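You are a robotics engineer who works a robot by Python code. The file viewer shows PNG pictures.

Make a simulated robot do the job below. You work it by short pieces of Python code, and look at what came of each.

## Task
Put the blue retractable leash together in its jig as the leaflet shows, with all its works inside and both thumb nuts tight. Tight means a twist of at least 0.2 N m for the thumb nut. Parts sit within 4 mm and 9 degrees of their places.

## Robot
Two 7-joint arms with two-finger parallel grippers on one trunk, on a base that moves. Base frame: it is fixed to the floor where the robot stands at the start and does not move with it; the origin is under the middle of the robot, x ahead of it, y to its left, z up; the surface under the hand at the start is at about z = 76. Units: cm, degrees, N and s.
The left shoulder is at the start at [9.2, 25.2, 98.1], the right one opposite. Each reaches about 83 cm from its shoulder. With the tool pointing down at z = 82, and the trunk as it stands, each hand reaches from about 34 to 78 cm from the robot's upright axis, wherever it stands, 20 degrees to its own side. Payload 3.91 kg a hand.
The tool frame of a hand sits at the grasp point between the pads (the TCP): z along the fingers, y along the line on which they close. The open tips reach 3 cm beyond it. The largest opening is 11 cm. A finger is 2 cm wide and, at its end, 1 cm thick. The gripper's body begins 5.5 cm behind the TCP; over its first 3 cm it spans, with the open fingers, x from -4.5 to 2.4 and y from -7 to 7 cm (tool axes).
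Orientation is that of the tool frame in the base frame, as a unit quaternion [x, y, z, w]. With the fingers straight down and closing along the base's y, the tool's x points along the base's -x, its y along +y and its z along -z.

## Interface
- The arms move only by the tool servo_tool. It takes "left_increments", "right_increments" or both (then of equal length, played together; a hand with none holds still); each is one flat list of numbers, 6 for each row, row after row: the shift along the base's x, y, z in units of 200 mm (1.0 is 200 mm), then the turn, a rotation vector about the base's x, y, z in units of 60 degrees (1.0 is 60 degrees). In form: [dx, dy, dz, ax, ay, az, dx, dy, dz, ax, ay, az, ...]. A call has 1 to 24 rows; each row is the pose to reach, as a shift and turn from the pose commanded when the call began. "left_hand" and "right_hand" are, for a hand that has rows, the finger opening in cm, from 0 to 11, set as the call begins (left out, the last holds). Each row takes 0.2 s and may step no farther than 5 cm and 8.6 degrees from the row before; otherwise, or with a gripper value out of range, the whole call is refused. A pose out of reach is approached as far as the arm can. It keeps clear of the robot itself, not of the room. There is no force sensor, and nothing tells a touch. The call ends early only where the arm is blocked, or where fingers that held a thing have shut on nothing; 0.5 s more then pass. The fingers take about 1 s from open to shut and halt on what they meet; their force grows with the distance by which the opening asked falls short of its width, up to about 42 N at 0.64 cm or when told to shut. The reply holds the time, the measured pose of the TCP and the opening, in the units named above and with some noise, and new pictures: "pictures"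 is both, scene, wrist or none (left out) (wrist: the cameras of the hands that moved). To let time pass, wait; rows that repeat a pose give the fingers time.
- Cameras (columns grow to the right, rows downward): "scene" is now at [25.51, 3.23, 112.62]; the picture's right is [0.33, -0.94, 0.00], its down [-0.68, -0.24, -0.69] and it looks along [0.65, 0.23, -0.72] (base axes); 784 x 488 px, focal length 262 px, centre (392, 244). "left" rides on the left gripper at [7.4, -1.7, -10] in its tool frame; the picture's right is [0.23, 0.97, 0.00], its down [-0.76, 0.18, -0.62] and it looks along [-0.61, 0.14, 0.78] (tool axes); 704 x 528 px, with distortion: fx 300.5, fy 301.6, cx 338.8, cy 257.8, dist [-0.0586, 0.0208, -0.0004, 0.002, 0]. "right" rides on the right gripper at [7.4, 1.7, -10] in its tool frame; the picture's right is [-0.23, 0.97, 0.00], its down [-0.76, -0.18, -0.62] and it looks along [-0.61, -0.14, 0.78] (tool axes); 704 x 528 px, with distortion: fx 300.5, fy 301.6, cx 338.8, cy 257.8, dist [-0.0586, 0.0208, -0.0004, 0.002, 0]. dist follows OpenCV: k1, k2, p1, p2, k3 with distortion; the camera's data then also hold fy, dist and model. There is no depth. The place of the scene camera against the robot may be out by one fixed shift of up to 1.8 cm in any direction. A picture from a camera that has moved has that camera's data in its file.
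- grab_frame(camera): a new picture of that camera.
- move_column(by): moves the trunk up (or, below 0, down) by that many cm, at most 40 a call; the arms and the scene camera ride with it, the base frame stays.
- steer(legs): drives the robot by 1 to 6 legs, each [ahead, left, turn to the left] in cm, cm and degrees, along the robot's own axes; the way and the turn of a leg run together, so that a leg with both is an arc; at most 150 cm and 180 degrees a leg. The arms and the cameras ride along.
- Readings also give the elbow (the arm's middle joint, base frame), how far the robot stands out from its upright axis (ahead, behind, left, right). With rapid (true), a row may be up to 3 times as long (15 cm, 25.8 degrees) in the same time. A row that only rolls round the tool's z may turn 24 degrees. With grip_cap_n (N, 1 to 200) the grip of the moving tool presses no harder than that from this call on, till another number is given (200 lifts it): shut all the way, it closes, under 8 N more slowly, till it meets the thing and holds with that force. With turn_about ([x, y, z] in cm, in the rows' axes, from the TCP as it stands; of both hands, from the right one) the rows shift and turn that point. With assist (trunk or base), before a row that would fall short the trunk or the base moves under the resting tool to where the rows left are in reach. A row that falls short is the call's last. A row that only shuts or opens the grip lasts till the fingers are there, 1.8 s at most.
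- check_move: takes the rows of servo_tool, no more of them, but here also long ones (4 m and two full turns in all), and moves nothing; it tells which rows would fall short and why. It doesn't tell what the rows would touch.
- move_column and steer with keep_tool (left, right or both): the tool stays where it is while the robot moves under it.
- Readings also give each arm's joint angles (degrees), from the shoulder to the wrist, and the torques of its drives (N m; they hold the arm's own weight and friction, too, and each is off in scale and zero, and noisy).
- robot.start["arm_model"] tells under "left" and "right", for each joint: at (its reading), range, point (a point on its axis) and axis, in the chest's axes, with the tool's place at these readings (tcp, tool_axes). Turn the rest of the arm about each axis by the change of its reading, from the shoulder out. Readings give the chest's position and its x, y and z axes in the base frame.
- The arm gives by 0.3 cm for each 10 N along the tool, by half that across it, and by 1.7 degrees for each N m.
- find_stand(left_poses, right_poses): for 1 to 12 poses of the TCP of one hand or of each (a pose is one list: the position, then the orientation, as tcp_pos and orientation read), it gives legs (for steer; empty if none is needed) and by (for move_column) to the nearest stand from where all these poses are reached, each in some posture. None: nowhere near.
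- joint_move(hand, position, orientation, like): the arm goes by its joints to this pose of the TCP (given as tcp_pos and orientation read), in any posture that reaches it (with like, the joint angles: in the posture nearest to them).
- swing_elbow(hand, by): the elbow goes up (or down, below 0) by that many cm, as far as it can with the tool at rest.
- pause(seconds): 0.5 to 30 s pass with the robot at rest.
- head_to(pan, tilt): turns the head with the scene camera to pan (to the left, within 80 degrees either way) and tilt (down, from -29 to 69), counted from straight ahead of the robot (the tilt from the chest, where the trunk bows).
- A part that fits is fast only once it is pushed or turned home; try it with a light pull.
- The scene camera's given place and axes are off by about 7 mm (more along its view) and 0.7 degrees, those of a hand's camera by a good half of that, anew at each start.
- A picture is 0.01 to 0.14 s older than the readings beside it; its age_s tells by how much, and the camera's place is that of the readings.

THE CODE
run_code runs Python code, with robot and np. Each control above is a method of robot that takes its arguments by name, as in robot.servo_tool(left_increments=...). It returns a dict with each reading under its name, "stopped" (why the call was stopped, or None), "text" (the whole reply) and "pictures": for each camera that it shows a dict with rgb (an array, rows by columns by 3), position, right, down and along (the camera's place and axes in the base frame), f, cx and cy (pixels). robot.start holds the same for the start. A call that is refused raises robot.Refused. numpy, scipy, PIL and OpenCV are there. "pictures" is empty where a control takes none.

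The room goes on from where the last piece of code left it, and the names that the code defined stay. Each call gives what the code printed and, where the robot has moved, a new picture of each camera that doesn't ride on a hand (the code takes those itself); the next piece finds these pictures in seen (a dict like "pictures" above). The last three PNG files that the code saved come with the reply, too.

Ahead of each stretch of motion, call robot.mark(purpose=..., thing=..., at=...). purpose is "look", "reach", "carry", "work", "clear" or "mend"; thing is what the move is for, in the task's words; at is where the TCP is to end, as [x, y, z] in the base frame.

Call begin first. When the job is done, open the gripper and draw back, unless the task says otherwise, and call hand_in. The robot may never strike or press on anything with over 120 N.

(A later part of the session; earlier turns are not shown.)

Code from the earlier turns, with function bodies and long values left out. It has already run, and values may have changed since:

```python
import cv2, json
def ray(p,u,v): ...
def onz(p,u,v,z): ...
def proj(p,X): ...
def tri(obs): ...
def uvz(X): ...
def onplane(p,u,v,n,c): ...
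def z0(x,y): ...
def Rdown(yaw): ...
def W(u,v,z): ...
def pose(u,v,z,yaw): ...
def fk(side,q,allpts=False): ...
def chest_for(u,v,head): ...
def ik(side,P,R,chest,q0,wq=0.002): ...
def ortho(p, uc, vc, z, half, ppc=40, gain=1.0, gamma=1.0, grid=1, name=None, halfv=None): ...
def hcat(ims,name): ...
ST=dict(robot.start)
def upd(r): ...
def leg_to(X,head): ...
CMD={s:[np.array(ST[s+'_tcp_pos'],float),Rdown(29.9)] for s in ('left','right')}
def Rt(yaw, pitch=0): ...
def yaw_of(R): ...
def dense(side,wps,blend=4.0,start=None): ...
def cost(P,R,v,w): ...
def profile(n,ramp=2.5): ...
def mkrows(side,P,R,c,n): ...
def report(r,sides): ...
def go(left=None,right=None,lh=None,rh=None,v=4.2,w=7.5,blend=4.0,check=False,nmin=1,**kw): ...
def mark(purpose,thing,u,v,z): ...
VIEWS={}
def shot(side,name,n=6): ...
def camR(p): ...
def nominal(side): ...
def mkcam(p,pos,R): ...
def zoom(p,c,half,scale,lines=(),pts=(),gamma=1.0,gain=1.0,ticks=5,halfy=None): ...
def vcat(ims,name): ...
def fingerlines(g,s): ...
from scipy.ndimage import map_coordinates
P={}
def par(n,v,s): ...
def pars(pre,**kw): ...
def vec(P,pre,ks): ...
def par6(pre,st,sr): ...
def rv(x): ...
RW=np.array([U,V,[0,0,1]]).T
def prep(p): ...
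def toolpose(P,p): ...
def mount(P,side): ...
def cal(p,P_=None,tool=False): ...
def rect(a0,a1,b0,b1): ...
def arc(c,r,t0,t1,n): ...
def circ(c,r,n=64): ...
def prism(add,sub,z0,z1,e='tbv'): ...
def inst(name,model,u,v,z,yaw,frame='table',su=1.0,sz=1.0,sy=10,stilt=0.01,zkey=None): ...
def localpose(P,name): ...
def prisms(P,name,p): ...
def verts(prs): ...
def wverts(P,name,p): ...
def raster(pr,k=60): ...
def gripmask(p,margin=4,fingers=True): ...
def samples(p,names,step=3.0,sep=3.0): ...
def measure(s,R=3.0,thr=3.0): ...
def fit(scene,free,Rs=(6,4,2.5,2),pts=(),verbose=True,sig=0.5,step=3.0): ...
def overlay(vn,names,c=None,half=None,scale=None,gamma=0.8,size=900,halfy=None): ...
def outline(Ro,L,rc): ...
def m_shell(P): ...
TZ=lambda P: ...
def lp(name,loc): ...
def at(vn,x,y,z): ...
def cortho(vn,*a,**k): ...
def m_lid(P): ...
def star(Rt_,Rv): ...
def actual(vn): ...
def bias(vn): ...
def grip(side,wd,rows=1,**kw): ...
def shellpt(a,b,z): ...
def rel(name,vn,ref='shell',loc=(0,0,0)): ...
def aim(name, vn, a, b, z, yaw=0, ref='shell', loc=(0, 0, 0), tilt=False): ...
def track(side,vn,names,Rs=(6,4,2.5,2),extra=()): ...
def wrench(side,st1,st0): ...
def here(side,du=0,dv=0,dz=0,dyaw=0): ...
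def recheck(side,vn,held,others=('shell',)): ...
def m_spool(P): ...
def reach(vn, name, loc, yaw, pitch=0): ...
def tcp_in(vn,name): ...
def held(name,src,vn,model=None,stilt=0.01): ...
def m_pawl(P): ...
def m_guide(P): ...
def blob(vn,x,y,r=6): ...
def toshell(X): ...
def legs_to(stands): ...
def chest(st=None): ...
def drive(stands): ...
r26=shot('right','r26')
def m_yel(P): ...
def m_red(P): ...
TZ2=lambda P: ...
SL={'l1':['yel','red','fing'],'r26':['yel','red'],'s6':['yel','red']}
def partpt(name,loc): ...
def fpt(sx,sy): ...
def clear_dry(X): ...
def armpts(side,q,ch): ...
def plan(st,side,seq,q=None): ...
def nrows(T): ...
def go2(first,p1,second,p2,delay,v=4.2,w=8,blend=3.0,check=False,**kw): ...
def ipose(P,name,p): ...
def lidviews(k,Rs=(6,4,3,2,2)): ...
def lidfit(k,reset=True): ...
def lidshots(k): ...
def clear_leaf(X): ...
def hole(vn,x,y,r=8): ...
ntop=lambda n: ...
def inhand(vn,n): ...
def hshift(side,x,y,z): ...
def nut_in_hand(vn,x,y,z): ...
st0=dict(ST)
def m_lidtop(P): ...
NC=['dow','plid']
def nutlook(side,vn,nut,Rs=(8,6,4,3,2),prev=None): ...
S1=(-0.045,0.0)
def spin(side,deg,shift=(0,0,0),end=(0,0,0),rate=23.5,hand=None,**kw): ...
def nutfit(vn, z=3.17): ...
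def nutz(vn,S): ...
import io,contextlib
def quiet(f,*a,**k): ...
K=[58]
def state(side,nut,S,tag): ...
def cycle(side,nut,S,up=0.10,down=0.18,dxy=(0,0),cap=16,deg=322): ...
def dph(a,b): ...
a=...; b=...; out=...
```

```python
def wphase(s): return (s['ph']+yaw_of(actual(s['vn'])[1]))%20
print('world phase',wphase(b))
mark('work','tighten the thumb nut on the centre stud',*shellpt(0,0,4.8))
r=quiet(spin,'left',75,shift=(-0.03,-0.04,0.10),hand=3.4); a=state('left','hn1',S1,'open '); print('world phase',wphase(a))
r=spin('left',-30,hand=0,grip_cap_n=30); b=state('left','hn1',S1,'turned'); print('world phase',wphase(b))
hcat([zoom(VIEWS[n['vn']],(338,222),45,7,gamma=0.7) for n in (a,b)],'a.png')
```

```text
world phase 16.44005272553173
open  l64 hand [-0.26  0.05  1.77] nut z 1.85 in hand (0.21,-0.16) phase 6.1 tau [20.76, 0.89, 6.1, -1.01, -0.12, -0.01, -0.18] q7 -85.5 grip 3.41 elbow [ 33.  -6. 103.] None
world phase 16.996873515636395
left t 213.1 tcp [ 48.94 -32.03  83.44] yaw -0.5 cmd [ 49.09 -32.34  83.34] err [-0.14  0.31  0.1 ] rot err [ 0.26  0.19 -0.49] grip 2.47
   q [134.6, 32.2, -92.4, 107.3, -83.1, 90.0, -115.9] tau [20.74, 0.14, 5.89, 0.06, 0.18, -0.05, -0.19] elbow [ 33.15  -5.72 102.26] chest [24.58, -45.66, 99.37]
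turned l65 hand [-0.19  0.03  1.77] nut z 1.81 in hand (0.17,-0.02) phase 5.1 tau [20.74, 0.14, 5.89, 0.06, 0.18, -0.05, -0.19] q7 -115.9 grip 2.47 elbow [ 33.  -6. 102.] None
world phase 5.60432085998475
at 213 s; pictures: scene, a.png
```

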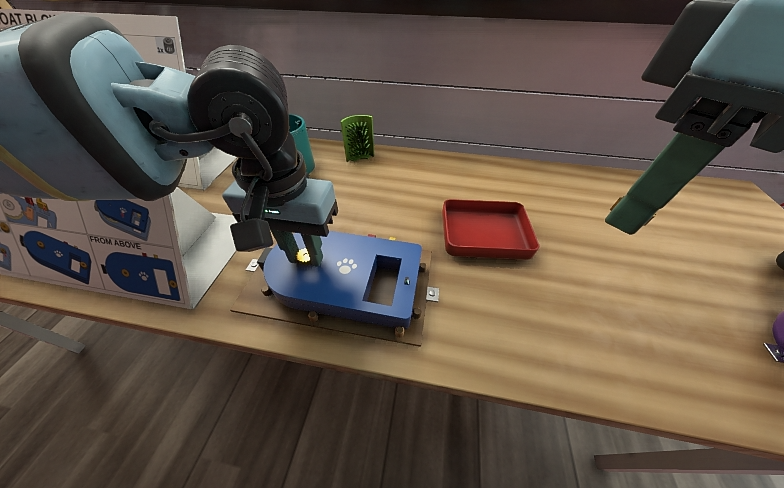

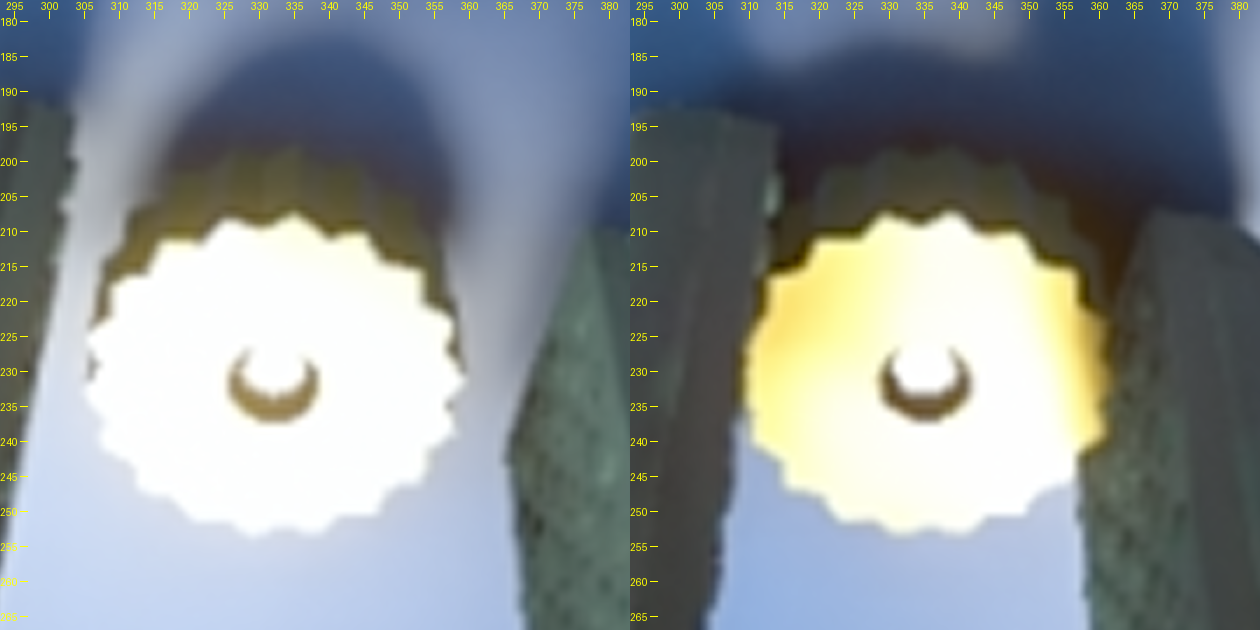

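```python
a=b
r=spin('left',-45,shift=(0.04,0,-0.04)); b=state('left','hn1',S1,'turned'); print('world phase',wphase(b))
hcat([zoom(VIEWS[n['vn']],(338,222),45,7,gamma=0.7) for n in (a,b)],'a.png')
overlay(b['vn'],NC+['hn1','fing'],c=(352,264),half=352,halfy=264,scale=1.8).save('b.png')
```

```text
left t 214.5 tcp [ 49.16 -32.11  83.42] yaw -45.3 cmd [ 49.13 -32.34  83.3 ] err [0.03 0.23 0.12] rot err [ 0.23 -0.28 -0.31] grip 2.47
   q [133.8, 32.3, -91.3, 107.4, -84.0, 90.7, -160.6] tau [19.82, -0.26, 6.03, 0.68, 0.69, 0.08, -0.54] elbow [ 33.06  -5.5  101.63] chest [24.61, -45.66, 99.34]
turned l66 hand [0.08 0.07 1.72] nut z 1.95 in hand (0.08,-0.02) phase 9.5 tau [19.82, -0.26, 6.03, 0.68, 0.69, 0.08, -0.54] q7 -160.6 grip 2.47 elbow [ 33.  -5. 102.] None
world phase 4.584569751913847
at 215 s; pictures: scene, a.png, b.png
```

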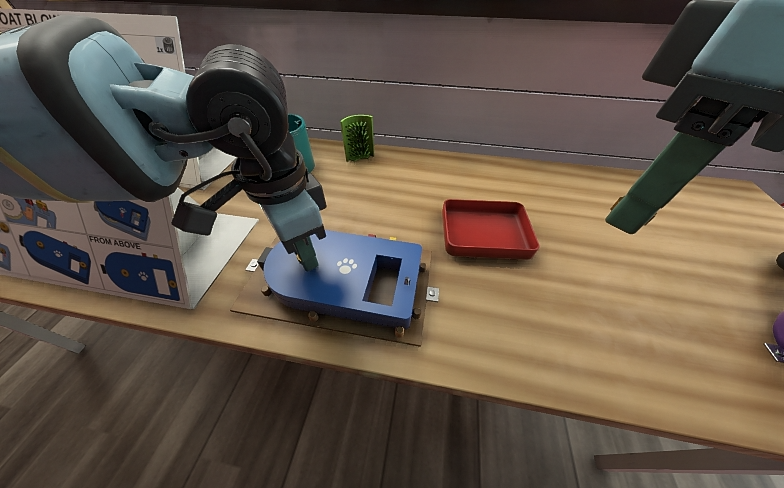

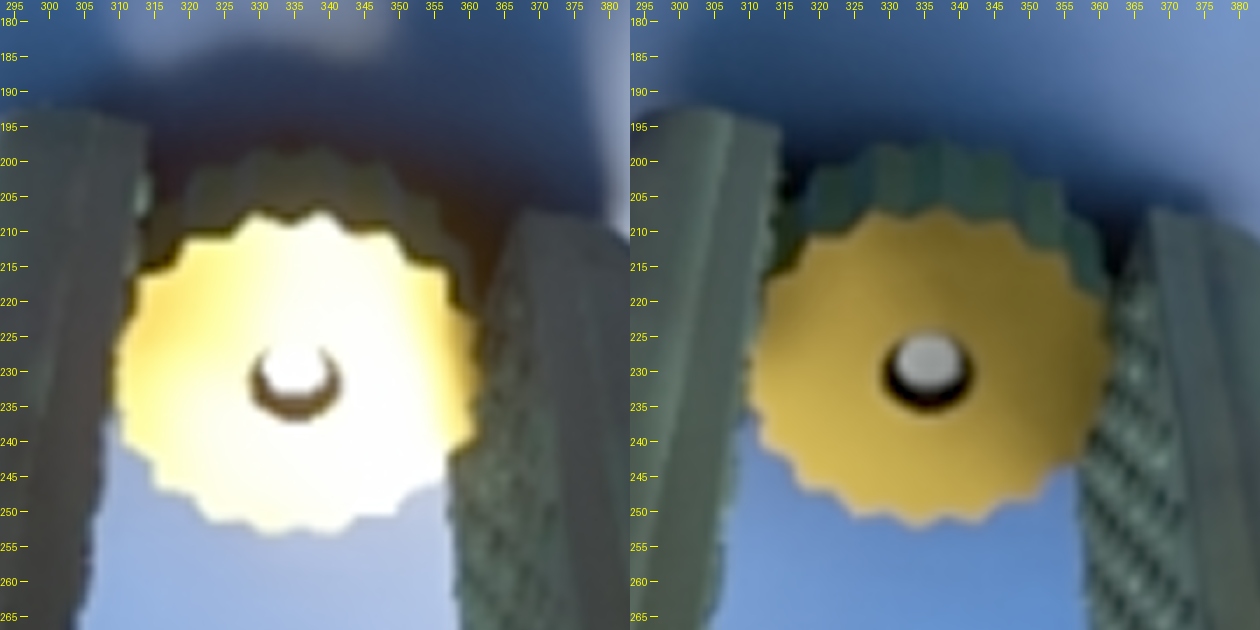

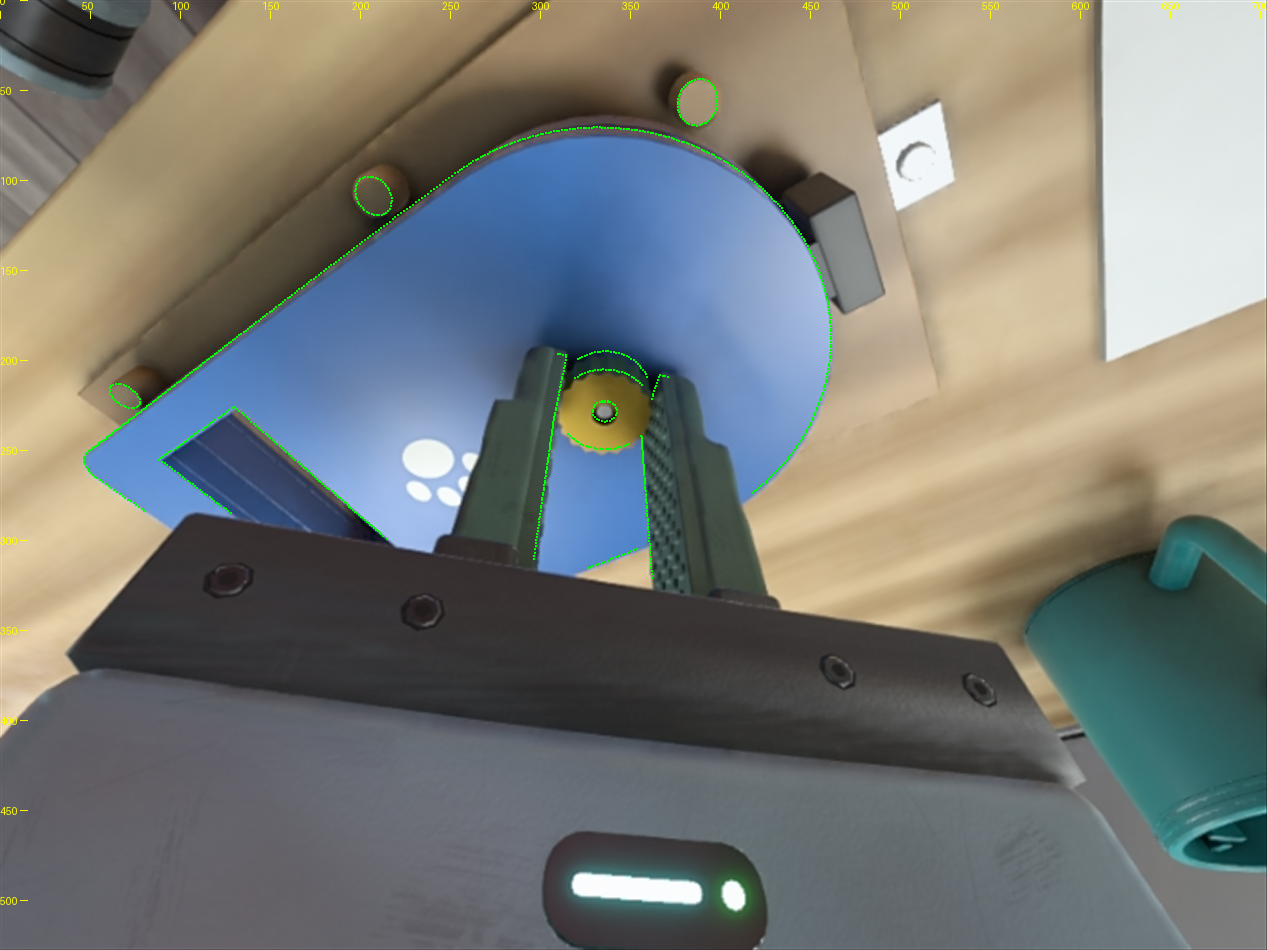

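```python
a=b
r=spin('left',-7); b=state('left','hn1',S1,'turned'); print('world phase',wphase(b))
hcat([zoom(VIEWS[n['vn']],(338,222),45,7,gamma=0.7) for n in (a,b)],'a.png')
```

```text
left t 215.3 tcp [ 49.12 -32.04  83.31] yaw -52.2 cmd [ 49.13 -32.34  83.3 ] err [-0.01  0.3   0.01] rot err [ 0.41 -0.42 -0.2 ] grip 2.51
   q [133.5, 32.4, -90.9, 107.7, -84.4, 91.0, -167.4] tau [19.42, -1.07, 6.22, 1.23, 0.74, -0.18, -0.49] elbow [ 33.05  -5.62 101.61] chest [24.6, -45.64, 99.34]
turned l67 hand [0.01 0.1  1.67] nut z 1.92 in hand (0.19,-0.02) phase -3.6 tau [19.42, -1.07, 6.22, 1.23, 0.74, -0.18, -0.49] q7 -167.4 grip 2.51 elbow [ 33.  -6. 102.] None
world phase 4.549262127104008
at 215 s; pictures: scene, a.png
```

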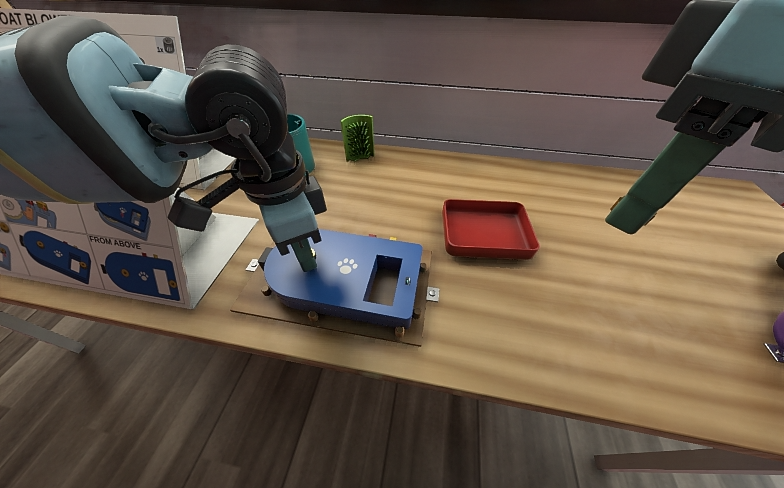

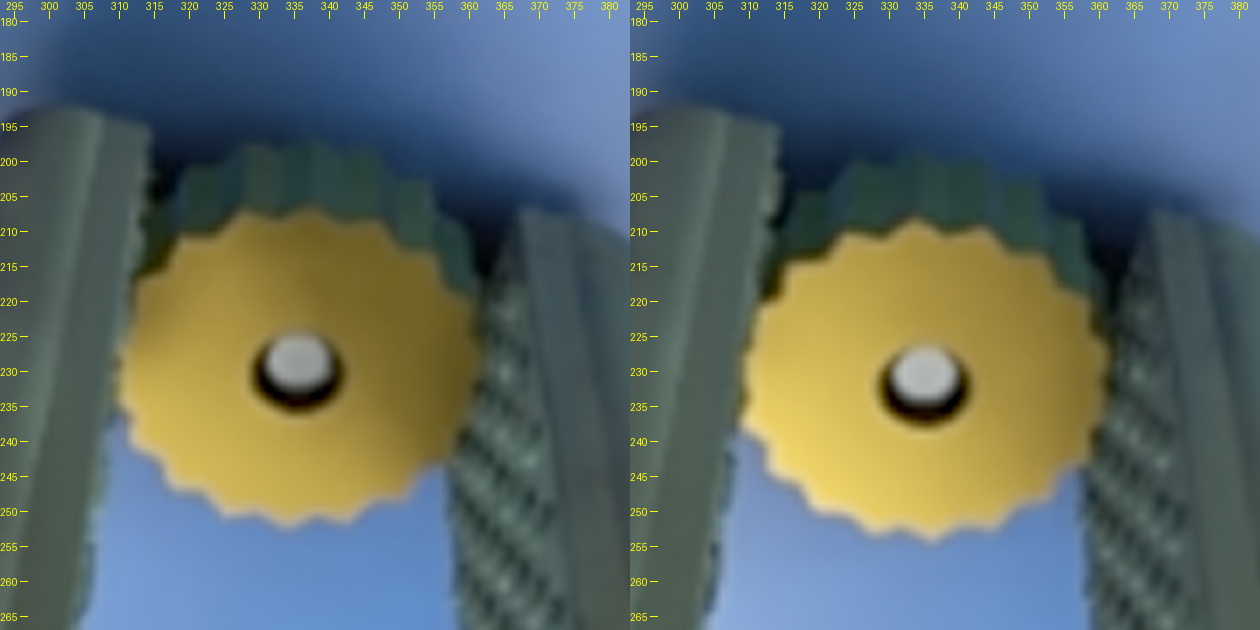

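```python
mark('clear','thumb nut on the centre stud',38,-20,98)
r=grip('left',3.8)
l68=shot('left','l68'); prep(l68)
tg=shellpt(-0.98,-15.18,2.58+3.0+3.2)-np.array([0.15,0.3,0.03])
c=here('left')
mark('carry','second thumb nut onto the handle stud',*shellpt(-0.98,-15.18,5.3))
r=go2('left',[(c[0],c[1],88,-46),(38,-20,98,5)],'right',[(tg[0]-0.1,tg[1]-0.8,92,72),(*tg,80)],4,v=3.8)
r69=shot('right','r69'); l69=shot('left','l69'); s69=shot('scene','s69')
for n in ('r69','l69','s69','l68'): prep(VIEWS[n]); par6(n,0.15,0.1)
fit({'r69':NC+['-hn2']},['r69'],Rs=(8,6,4,3,2),verbose=2,step=2); print(rel('hn2','r69')[0],bias('r69'))
overlay('r69',NC+['hn2'],c=(352,264),half=352,halfy=264,scale=1.8).save('a.png')
q=cal(r69); hcat([zoom(r69,(337,195),30,12,pts=proj(q,[RW@shellpt(-0.98,-15.18,z) for z in (1.5,2.58)])),zoom(s69,(305,258),20,18,gamma=0.7)],'b.png')
overlay('l69',NC,c=(150,150),half=150,halfy=110,scale=4.5).save('c.png')
```

```text
left t 215.8 tcp [ 49.06 -32.07  83.39] yaw -52.2 cmd [ 49.13 -32.34  83.3 ] err [-0.07  0.27  0.09] rot err [ 0.38  0.15 -0.2 ] grip 3.8
   q [133.4, 32.2, -90.9, 107.2, -83.9, 91.2, -167.7] tau [20.35, 0.23, 6.17, -0.59, 0.0, 0.01, -0.23] elbow [ 33.23  -5.72 101.49] chest [24.59, -45.67, 99.35]
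{'left': 10, 'right': 13}
left t 218.8 tcp [ 37.89 -19.69  98.04] yaw 4.6 cmd [ 38. -20.  98.] err [-0.11  0.31  0.04] rot err [ 0.25  0.2  -0.39] grip 3.8
   q [152.9, 57.6, -84.5, 120.9, -63.0, 105.9, -118.0] tau [14.03, -3.98, 4.87, -2.77, -0.06, -0.05, -0.16] elbow [ 20.03   3.24 107.39] chest [24.59, -45.67, 99.32]
right t 218.8 tcp [ 47.76 -47.03  87.24] yaw 79.5 cmd [ 47.66 -47.48  87.22] err [0.1  0.45 0.02] rot err [-0.24  0.39 -0.51] grip 2.45
   q [135.9, 19.1, -86.2, 105.4, -79.4, 94.4, -162.2] tau [16.22, 2.22, 7.79, -0.04, 0.17, -0.11, -0.17] elbow [ 49.09 -77.44 103.68] chest [24.59, -45.67, 99.32]
n 295 median |res| 0.14
r69 : tx 0.06(0.01), ty 0.06(0.01), tz 0.15(0.01), rx -0.04(0.08), ry -0.17(0.08), rz 0.51(0.04)
[ -0.98 -14.88   5.73] (array([0.15, 0.54, 0.18]), array([-0.35,  0.19,  0.03]))
at 219 s; pictures: scene, a.png, b.png, c.png
```

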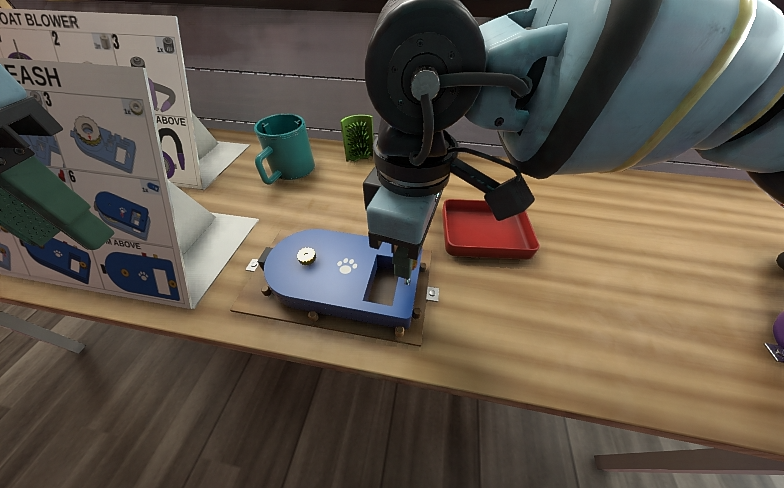

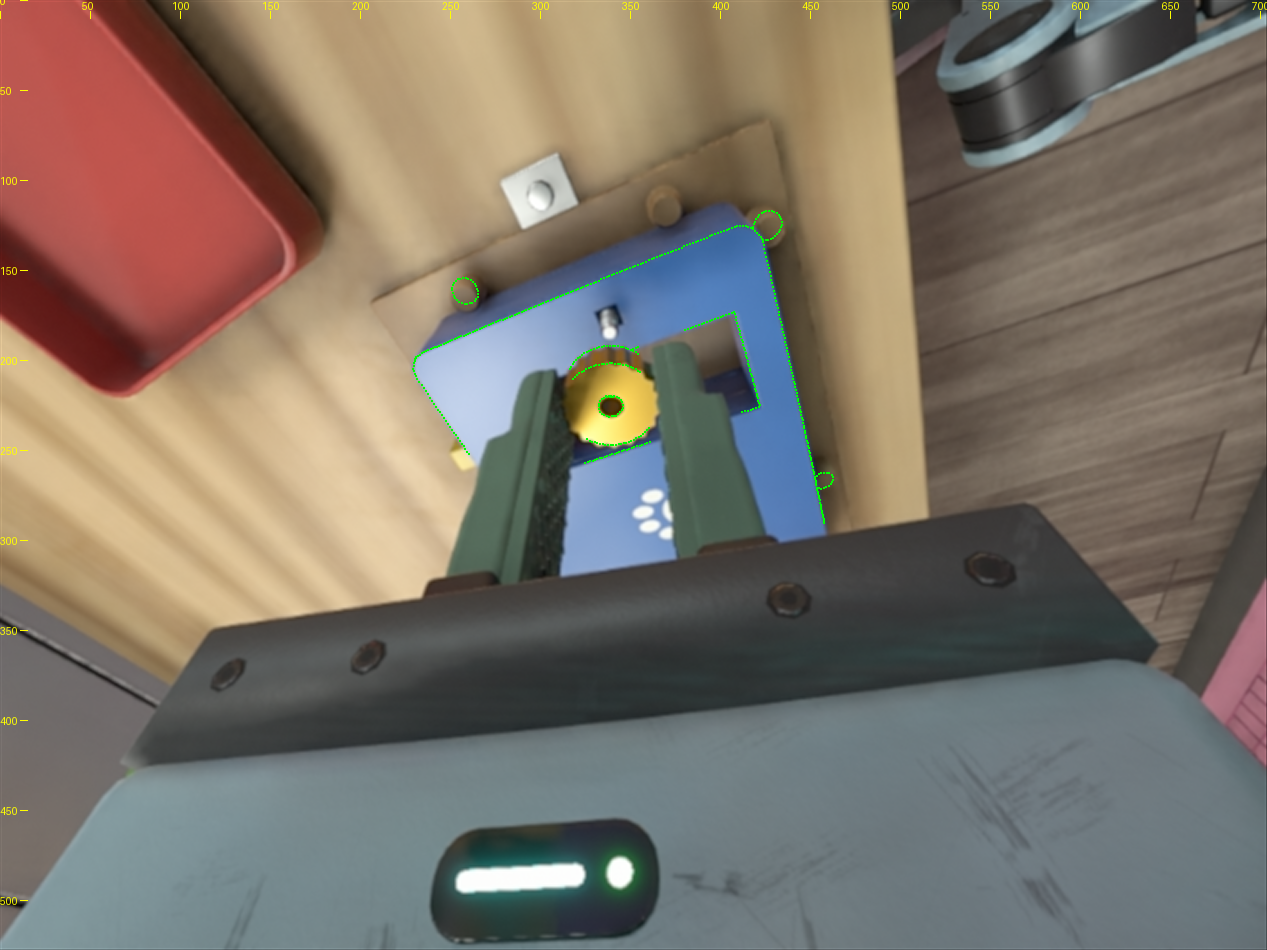

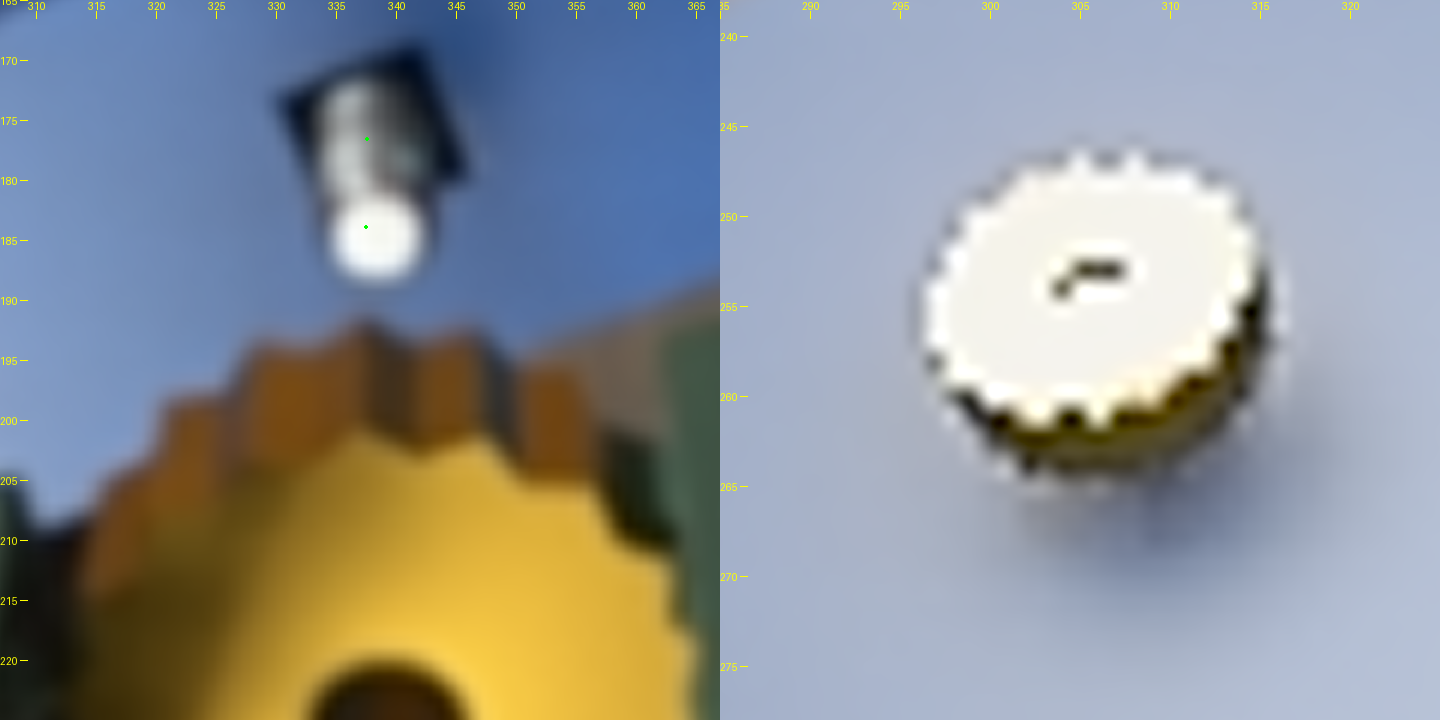

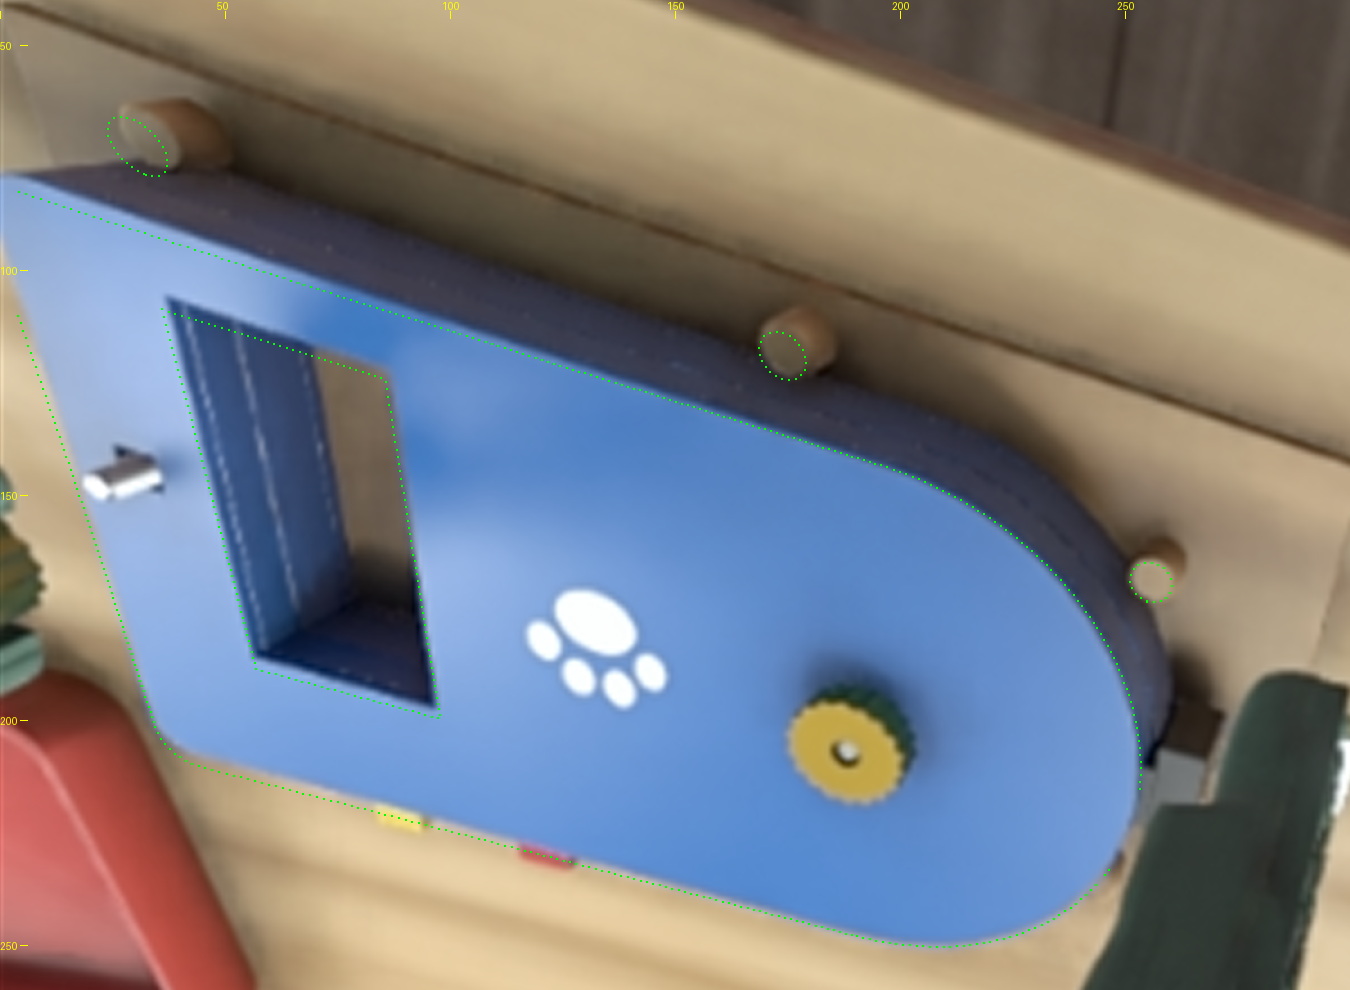

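```python
SH0={k:P['shell.'+k] for k in ('u','v','z','yaw')}
inst('dow','dow',SH0['u'],SH0['v'],SH0['z'],SH0['yaw'],su=0.01,sz=0.01,sy=0.01)
inst('shell','shell',SH0['u'],SH0['v'],SH0['z'],SH0['yaw']-0.4,su=0.2,sz=0.01,sy=1)
inst('pn1','nut',-0.04,0,1.6,0,frame='shell',su=0.2,sz=0.3,sy=0.01)
for n in ('r69','l69','s69','l68'): par6(n,0.15,0.2)
VIEWS['s69']['mask']=[[(360,100),(540,100),(540,230),(425,235),(420,260),(412,282),(392,282),(390,252),(362,250)]]
S={'r69':NC+['-hn2'],'l69':NC+['pn1'],'s69':NC+['pn1'],'l68':NC+['pn1']}
fit({k:[x for x in v if x!='pn1'] for k,v in S.items()},list(S)+['shell'],Rs=(6,4,3,2,2),verbose=1,step=2)
PN=[('l69',ntop('pn1'),(188.0,207.0)),('l68',ntop('pn1'),tuple(nutfit('l68')[3]))]
fit(S,list(S)+['shell','pn1','plid.z'],Rs=(3,2,2),verbose=2,step=2,pts=PN)
print('lid top',P['plid.z']+P['ld.h'])
X,res=tri([(cal(r69),338.3,184.7),(cal(l69),21.3,148.0)]); print('stud2 top',toshell(X),res, toshell(onz(cal(r69),338.3,184.7,P['shell.z']+2.58)))
print(rel('hn2','r69')[0],bias('r69'))
overlay('l69',S['l69'],c=(150,170),half=150,halfy=100,scale=4.5).save('c.png')
```

```text
n 1479 median |res| 0.11
shell : u 49.30(0.01), v -32.09(0.01), yaw -2.09(0.03)
n 1678 median |res| 0.13
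plid : z 0.13(0.01)
l68 : tx 0.05(0.01), ty 0.06(0.01), tz -0.06(0.01), rx -0.50(0.04), ry -0.20(0.08), rz 0.28(0.03)
r69 : tx 0.06(0.02), ty 0.02(0.02), tz 0.18(0.02), rx -0.12(0.12), ry -0.11(0.12), rz -0.02(0.06)
l69 : tx 0.03(0.02), ty 0.12(0.03), tz 0.06(0.04), rx -0.38(0.05), ry -0.04(0.06), rz 0.29(0.05)
s69 : tx 0.05(0.06), ty -0.11(0.07), tz 0.01(0.07), rx -0.03(0.11), ry -0.14(0.11), rz 0.20(0.08)
shell : u 49.30(0.01), v -32.09(0.01), yaw -2.09(0.03)
pn1 : u -0.05(0.01), v 0.06(0.01), z 1.83(0.02)
lid top 1.543510282692482
stud2 top [ -1.02 -15.16   2.7 ] [[0.1, -0.1], [0.0, 0.1]] [ -0.99 -15.11   2.58]
[ -0.96 -14.88   5.76] (array([0.13, 0.5 , 0.21]), array([-0.41,  0.28, -0.49]))
at 219 s; pictures: c.png
```

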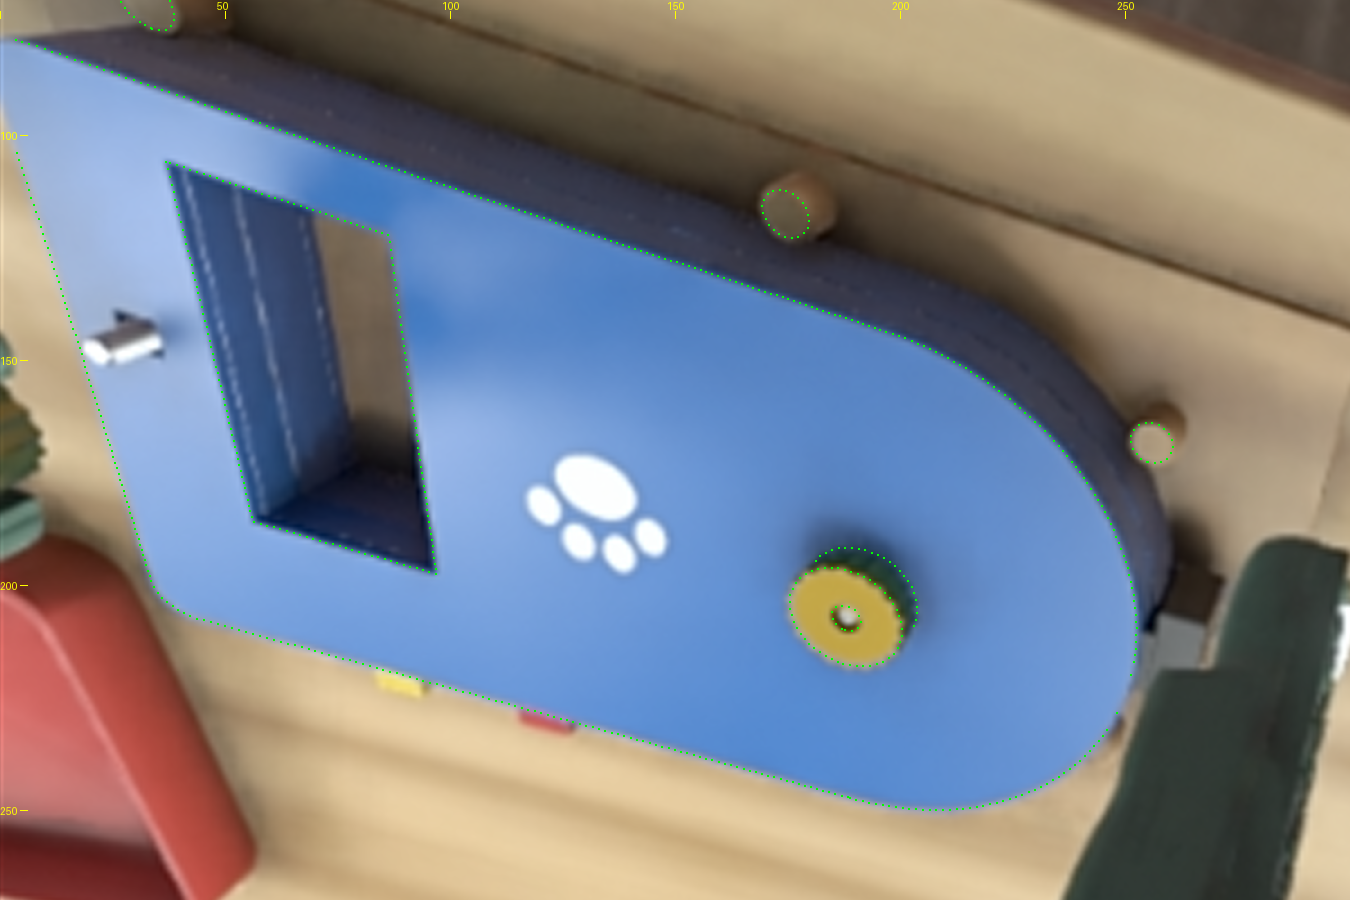

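```python
keep=dict(P)
def darkc(vn,x,y,r):
    return hole(vn,x,y,r)
o=[('l1',*darkc('l1',72.5,222,4)),('r26',*darkc('r26',502.5,257.5,4)),('s6',*darkc('s6',413.5,211.5,3))]
P['T2.z']=75.94
SB={k:SL[k] for k in ('l1','r26','s6','l2','l3','r27','r28')}
fit(SB,['yel','red','T2']+list(SB),Rs=(2,2),verbose=1)
X,res=tri([(cal(VIEWS[v]),x,y) for v,x,y in o]); print('nut1 top on table',uvz(X),res,'height',X[2]-P['T2.z'])
o=[('r26',*darkc('r26',369,291,4)),('s6',*darkc('s6',511,204,3))]
X,res=tri([(cal(VIEWS[v]),x,y) for v,x,y in o]); print('nut2 top on table',uvz(X),res,'height',X[2]-P['T2.z'])
P.update(keep)
hcat([zoom(r26,(502,256),20,12,gamma=0.7),zoom(l69,(189,205),20,12,gamma=0.7),zoom(l69,(20,165),30,8,gamma=0.7)],'a.png')
zoom(VIEWS['l0'],(326,96),16,24,gamma=0.7,gain=1.3).save('b.png')
```

```text
n 1064 median |res| 0.18
T2 : z 75.94(0.03)
yel : u 57.57(0.03), v 79.86(0.03), yaw 112.17(0.12)
red : u 61.67(0.03), v 72.53(0.03), yaw 153.50(0.13)
nut1 top on table [70.49 70.58 77.3 ] [[0.4, 0.8], [0.8, 0.1], [0.7, 0.6]] height 1.3666247485178644
nut2 top on table [71.23 51.04 77.69] [[-0.5, -1.3], [-0.1, -1.0]] height 1.751968350285253
at 219 s; pictures: a.png, b.png
```

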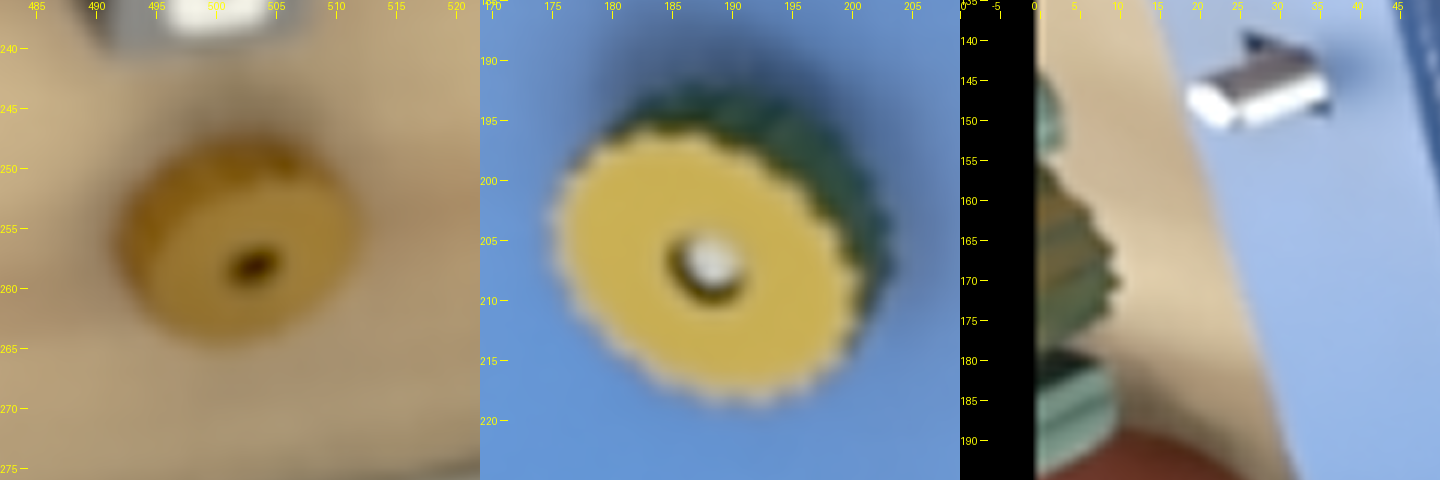

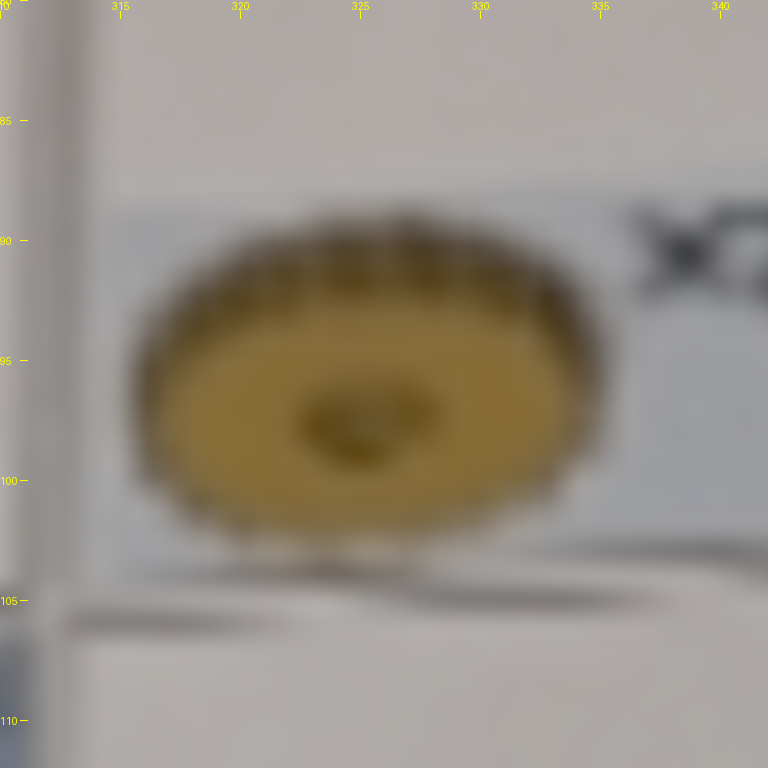

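```python
b_=nut_in_hand('r47',339.3,225.7,3.08); print(b_)
inst('hn2','nut',*b_,0,frame='tool',su=0.1,sz=0.05,sy=0.01)
S2=(-1.02,-15.16); print(rel('hn2','r69')[0])
r=go(right=[aim('hn2','r69',*S2,4.6,None),aim('hn2','r69',*S2,3.3,None)],v=0.8,blend=0.5)
p=nutlook('right','r70','hn2'); st0=dict(ST)
overlay('r70',NC+['hn2'],c=(340,190),half=170,halfy=130,scale=3).save('a.png')
l70=shot('left','l70'); zoom(l70,(30,155),30,12,gamma=0.7).save('b.png')
```

```text
[ 0.01  0.01 -3.08]
[ -0.99 -14.95   5.88]
right t 220.3 tcp [ 47.61 -47.24  84.77] yaw 79.4 cmd [ 47.62 -47.7   84.64] err [-0.01  0.46  0.13] rot err [-0.24  0.39 -0.59] grip 2.45
   q [133.4, 19.8, -87.8, 106.9, -82.2, 92.6, -161.6] tau [16.03, 1.22, 7.68, 0.08, 0.18, -0.1, -0.19] elbow [ 49.26 -77.97 102.31] chest [24.6, -45.67, 99.32]
n 296 median |res| 0.11
r70 : tx 0.11(0.01), ty -0.02(0.01), tz 0.07(0.01), rx -0.00(0.08), ry -0.06(0.08), rz 0.03(0.04)
nut in shell [ -1.   -15.26   3.29] bias (array([0.14, 0.39, 0.2 ]), array([-0.24,  0.32, -0.54]))
at 220 s; pictures: scene, a.png, b.png
```

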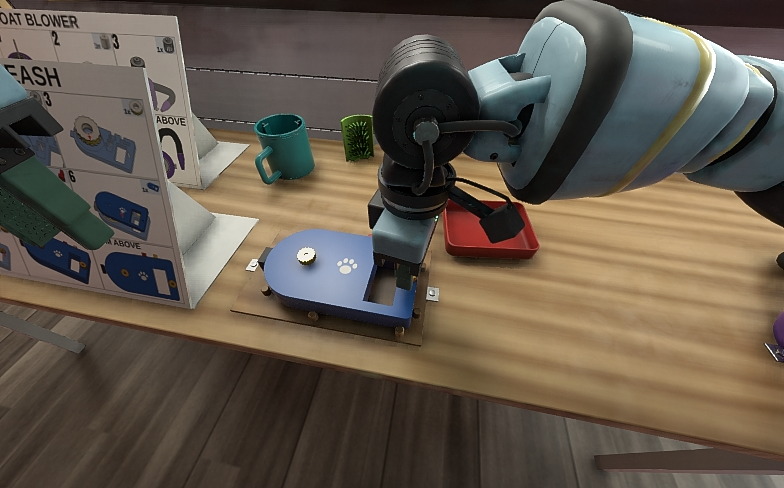

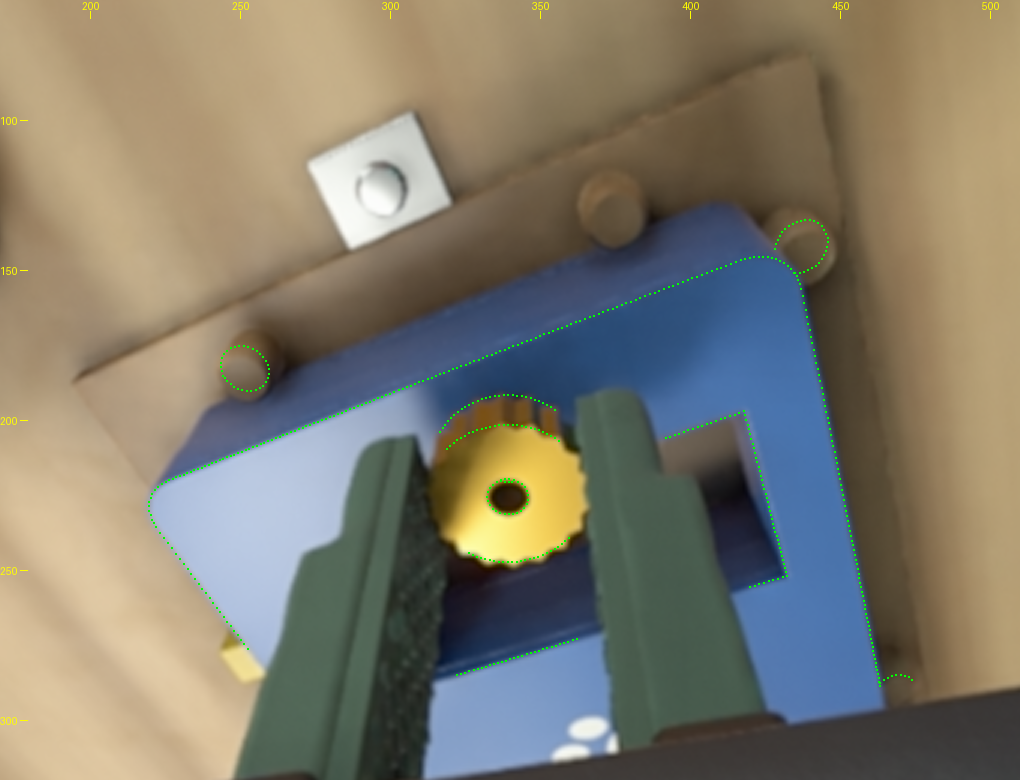

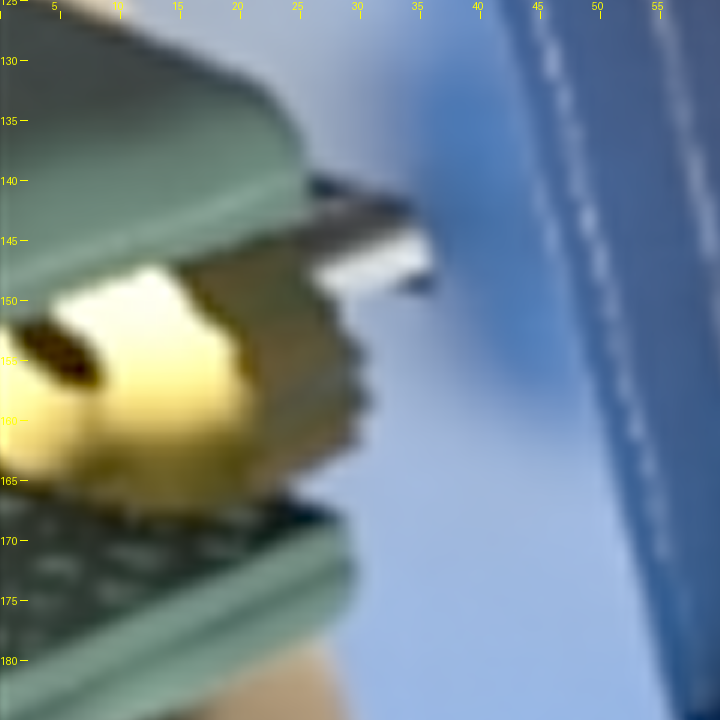

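```python
print(CMD)
print(K)
print(aim('hn2','r70',*S2,3.1,None), aim('hn2','r70',*S2,1.95,None))
```

```text
{'left': [array([42.24, -7.72, 98.  ]), Rotation.from_matrix(array([[-0.92, -0.38,  0.  ],
                            [-0.38,  0.92,  0.  ],
                            [-0.  ,  0.  , -1.  ]]))], 'right': [array([ 59.71, -31.27,  84.64]), Rotation.from_matrix(array([[ 0.13, -0.99,  0.  ],
                            [-0.99, -0.13,  0.  ],
                            [-0.  ,  0.  , -1.  ]]))]}
[68]
(np.float64(47.609978557848905), np.float64(-47.59420622001242), np.float64(84.45070519388354), Rotation.from_matrix(array([[ 0.13, -0.99,  0.  ],
                            [-0.99, -0.13,  0.  ],
                            [-0.  ,  0.  , -1.  ]]))) (np.float64(47.609978557848905), np.float64(-47.59420622001242), np.float64(83.30070519388353), Rotation.from_matrix(array([[ 0.13, -0.99,  0.  ],
                            [-0.99, -0.13,  0.  ],
                            [-0.  ,  0.  , -1.  ]])))
at 220 s; pictures: none, as the robot has not moved
```

```python
K[0]=72
r=go(right=[aim('hn2','r70',*S2,3.1,None),aim('hn2','r70',*S2,1.97,None)],v=0.28,blend=0.05)
print('wrench',wrench('right',ST,st0).round(2))
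p=nutlook('right','r71','hn2')
print(ST['right_joint torques'],ST['right_joint angles'],ST['right_grip_width'])
print(nutfit('r71'), nutz('r71',S2))
from PIL import Image
Image.fromarray(p['rgb']).save('r71.png')
```

```text
right t 222.2 tcp [ 47.78 -47.1   83.83] yaw 79.5 cmd [ 47.61 -47.59  83.32] err [0.17 0.49 0.51] rot err [-0.14  0.45 -0.51] grip 2.45
   q [132.5, 19.6, -88.4, 107.0, -83.5, 91.9, -161.5] tau [13.79, 1.31, 5.63, 0.55, 0.2, -0.26, -0.16] elbow [ 48.98 -77.8  101.41] chest [24.57, -45.69, 99.33]
wrench [ 0.72  0.73  6.57 -0.28  0.09  0.03]
n 305 median |res| 0.13
r71 : tx 0.12(0.01), ty -0.11(0.01), tz 0.04(0.01), rx -0.05(0.08), ry -0.10(0.07), rz 0.08(0.04)
nut in shell [ -1.01 -15.18   2.31] bias (array([0.16, 0.37, 0.54]), array([-0.18,  0.29, -0.47]))
[13.79, 1.31, 5.63, 0.55, 0.2, -0.26, -0.16] [132.5, 19.6, -88.4, 107.0, -83.5, 91.9, -161.5] 2.45
(np.float64(0.0700000000000004), np.float64(2.220446049250313e-16), np.float64(1.1502886945358908), array([339.4, 225.7])) (np.float64(2.296719914985267), np.float64(0.017895067513383135))
Traceback (most recent call last):
  File "code87", line 8, in <module>
    Image.fromarray(p['rgb']).save('r71.png')
    ~~~~~~~~~~~~~~~^^^^^^^^^^
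TypeError: Cannot handle this data type: (1, 1, 3), <f8
at 222 s; pictures: scene
```

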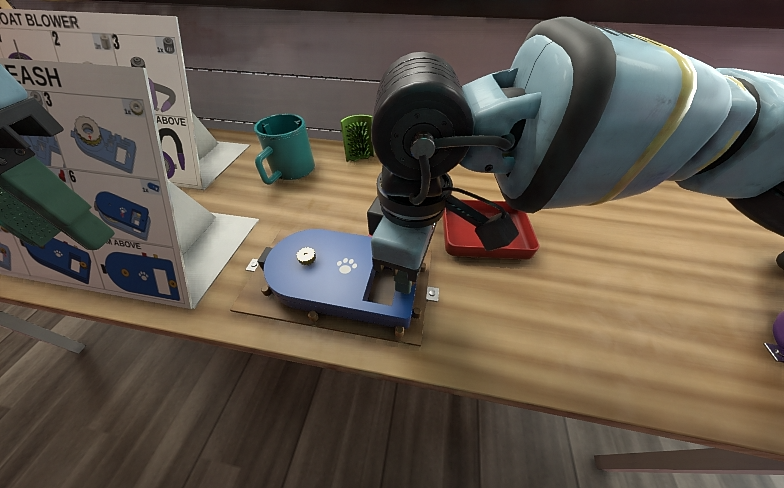

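```python
from PIL import Image
Image.fromarray(np.clip(p['rgb'],0,255).astype(np.uint8)).resize((1408,1056),Image.LANCZOS).save('r71.png')
print(p['rgb'].max())
s0=state('right','hn2',S2,'start')
```

```text
254.66666666666666
start r72 hand [ -1.01 -15.18   2.31] nut z 2.30 in hand (0.07,0.00) phase 1.1 tau [13.79, 1.31, 5.63, 0.55, 0.2, -0.26, -0.16] q7 -161.5 grip 2.45 elbow [ 49. -78. 101.] None
at 222 s; pictures: r71.png
```

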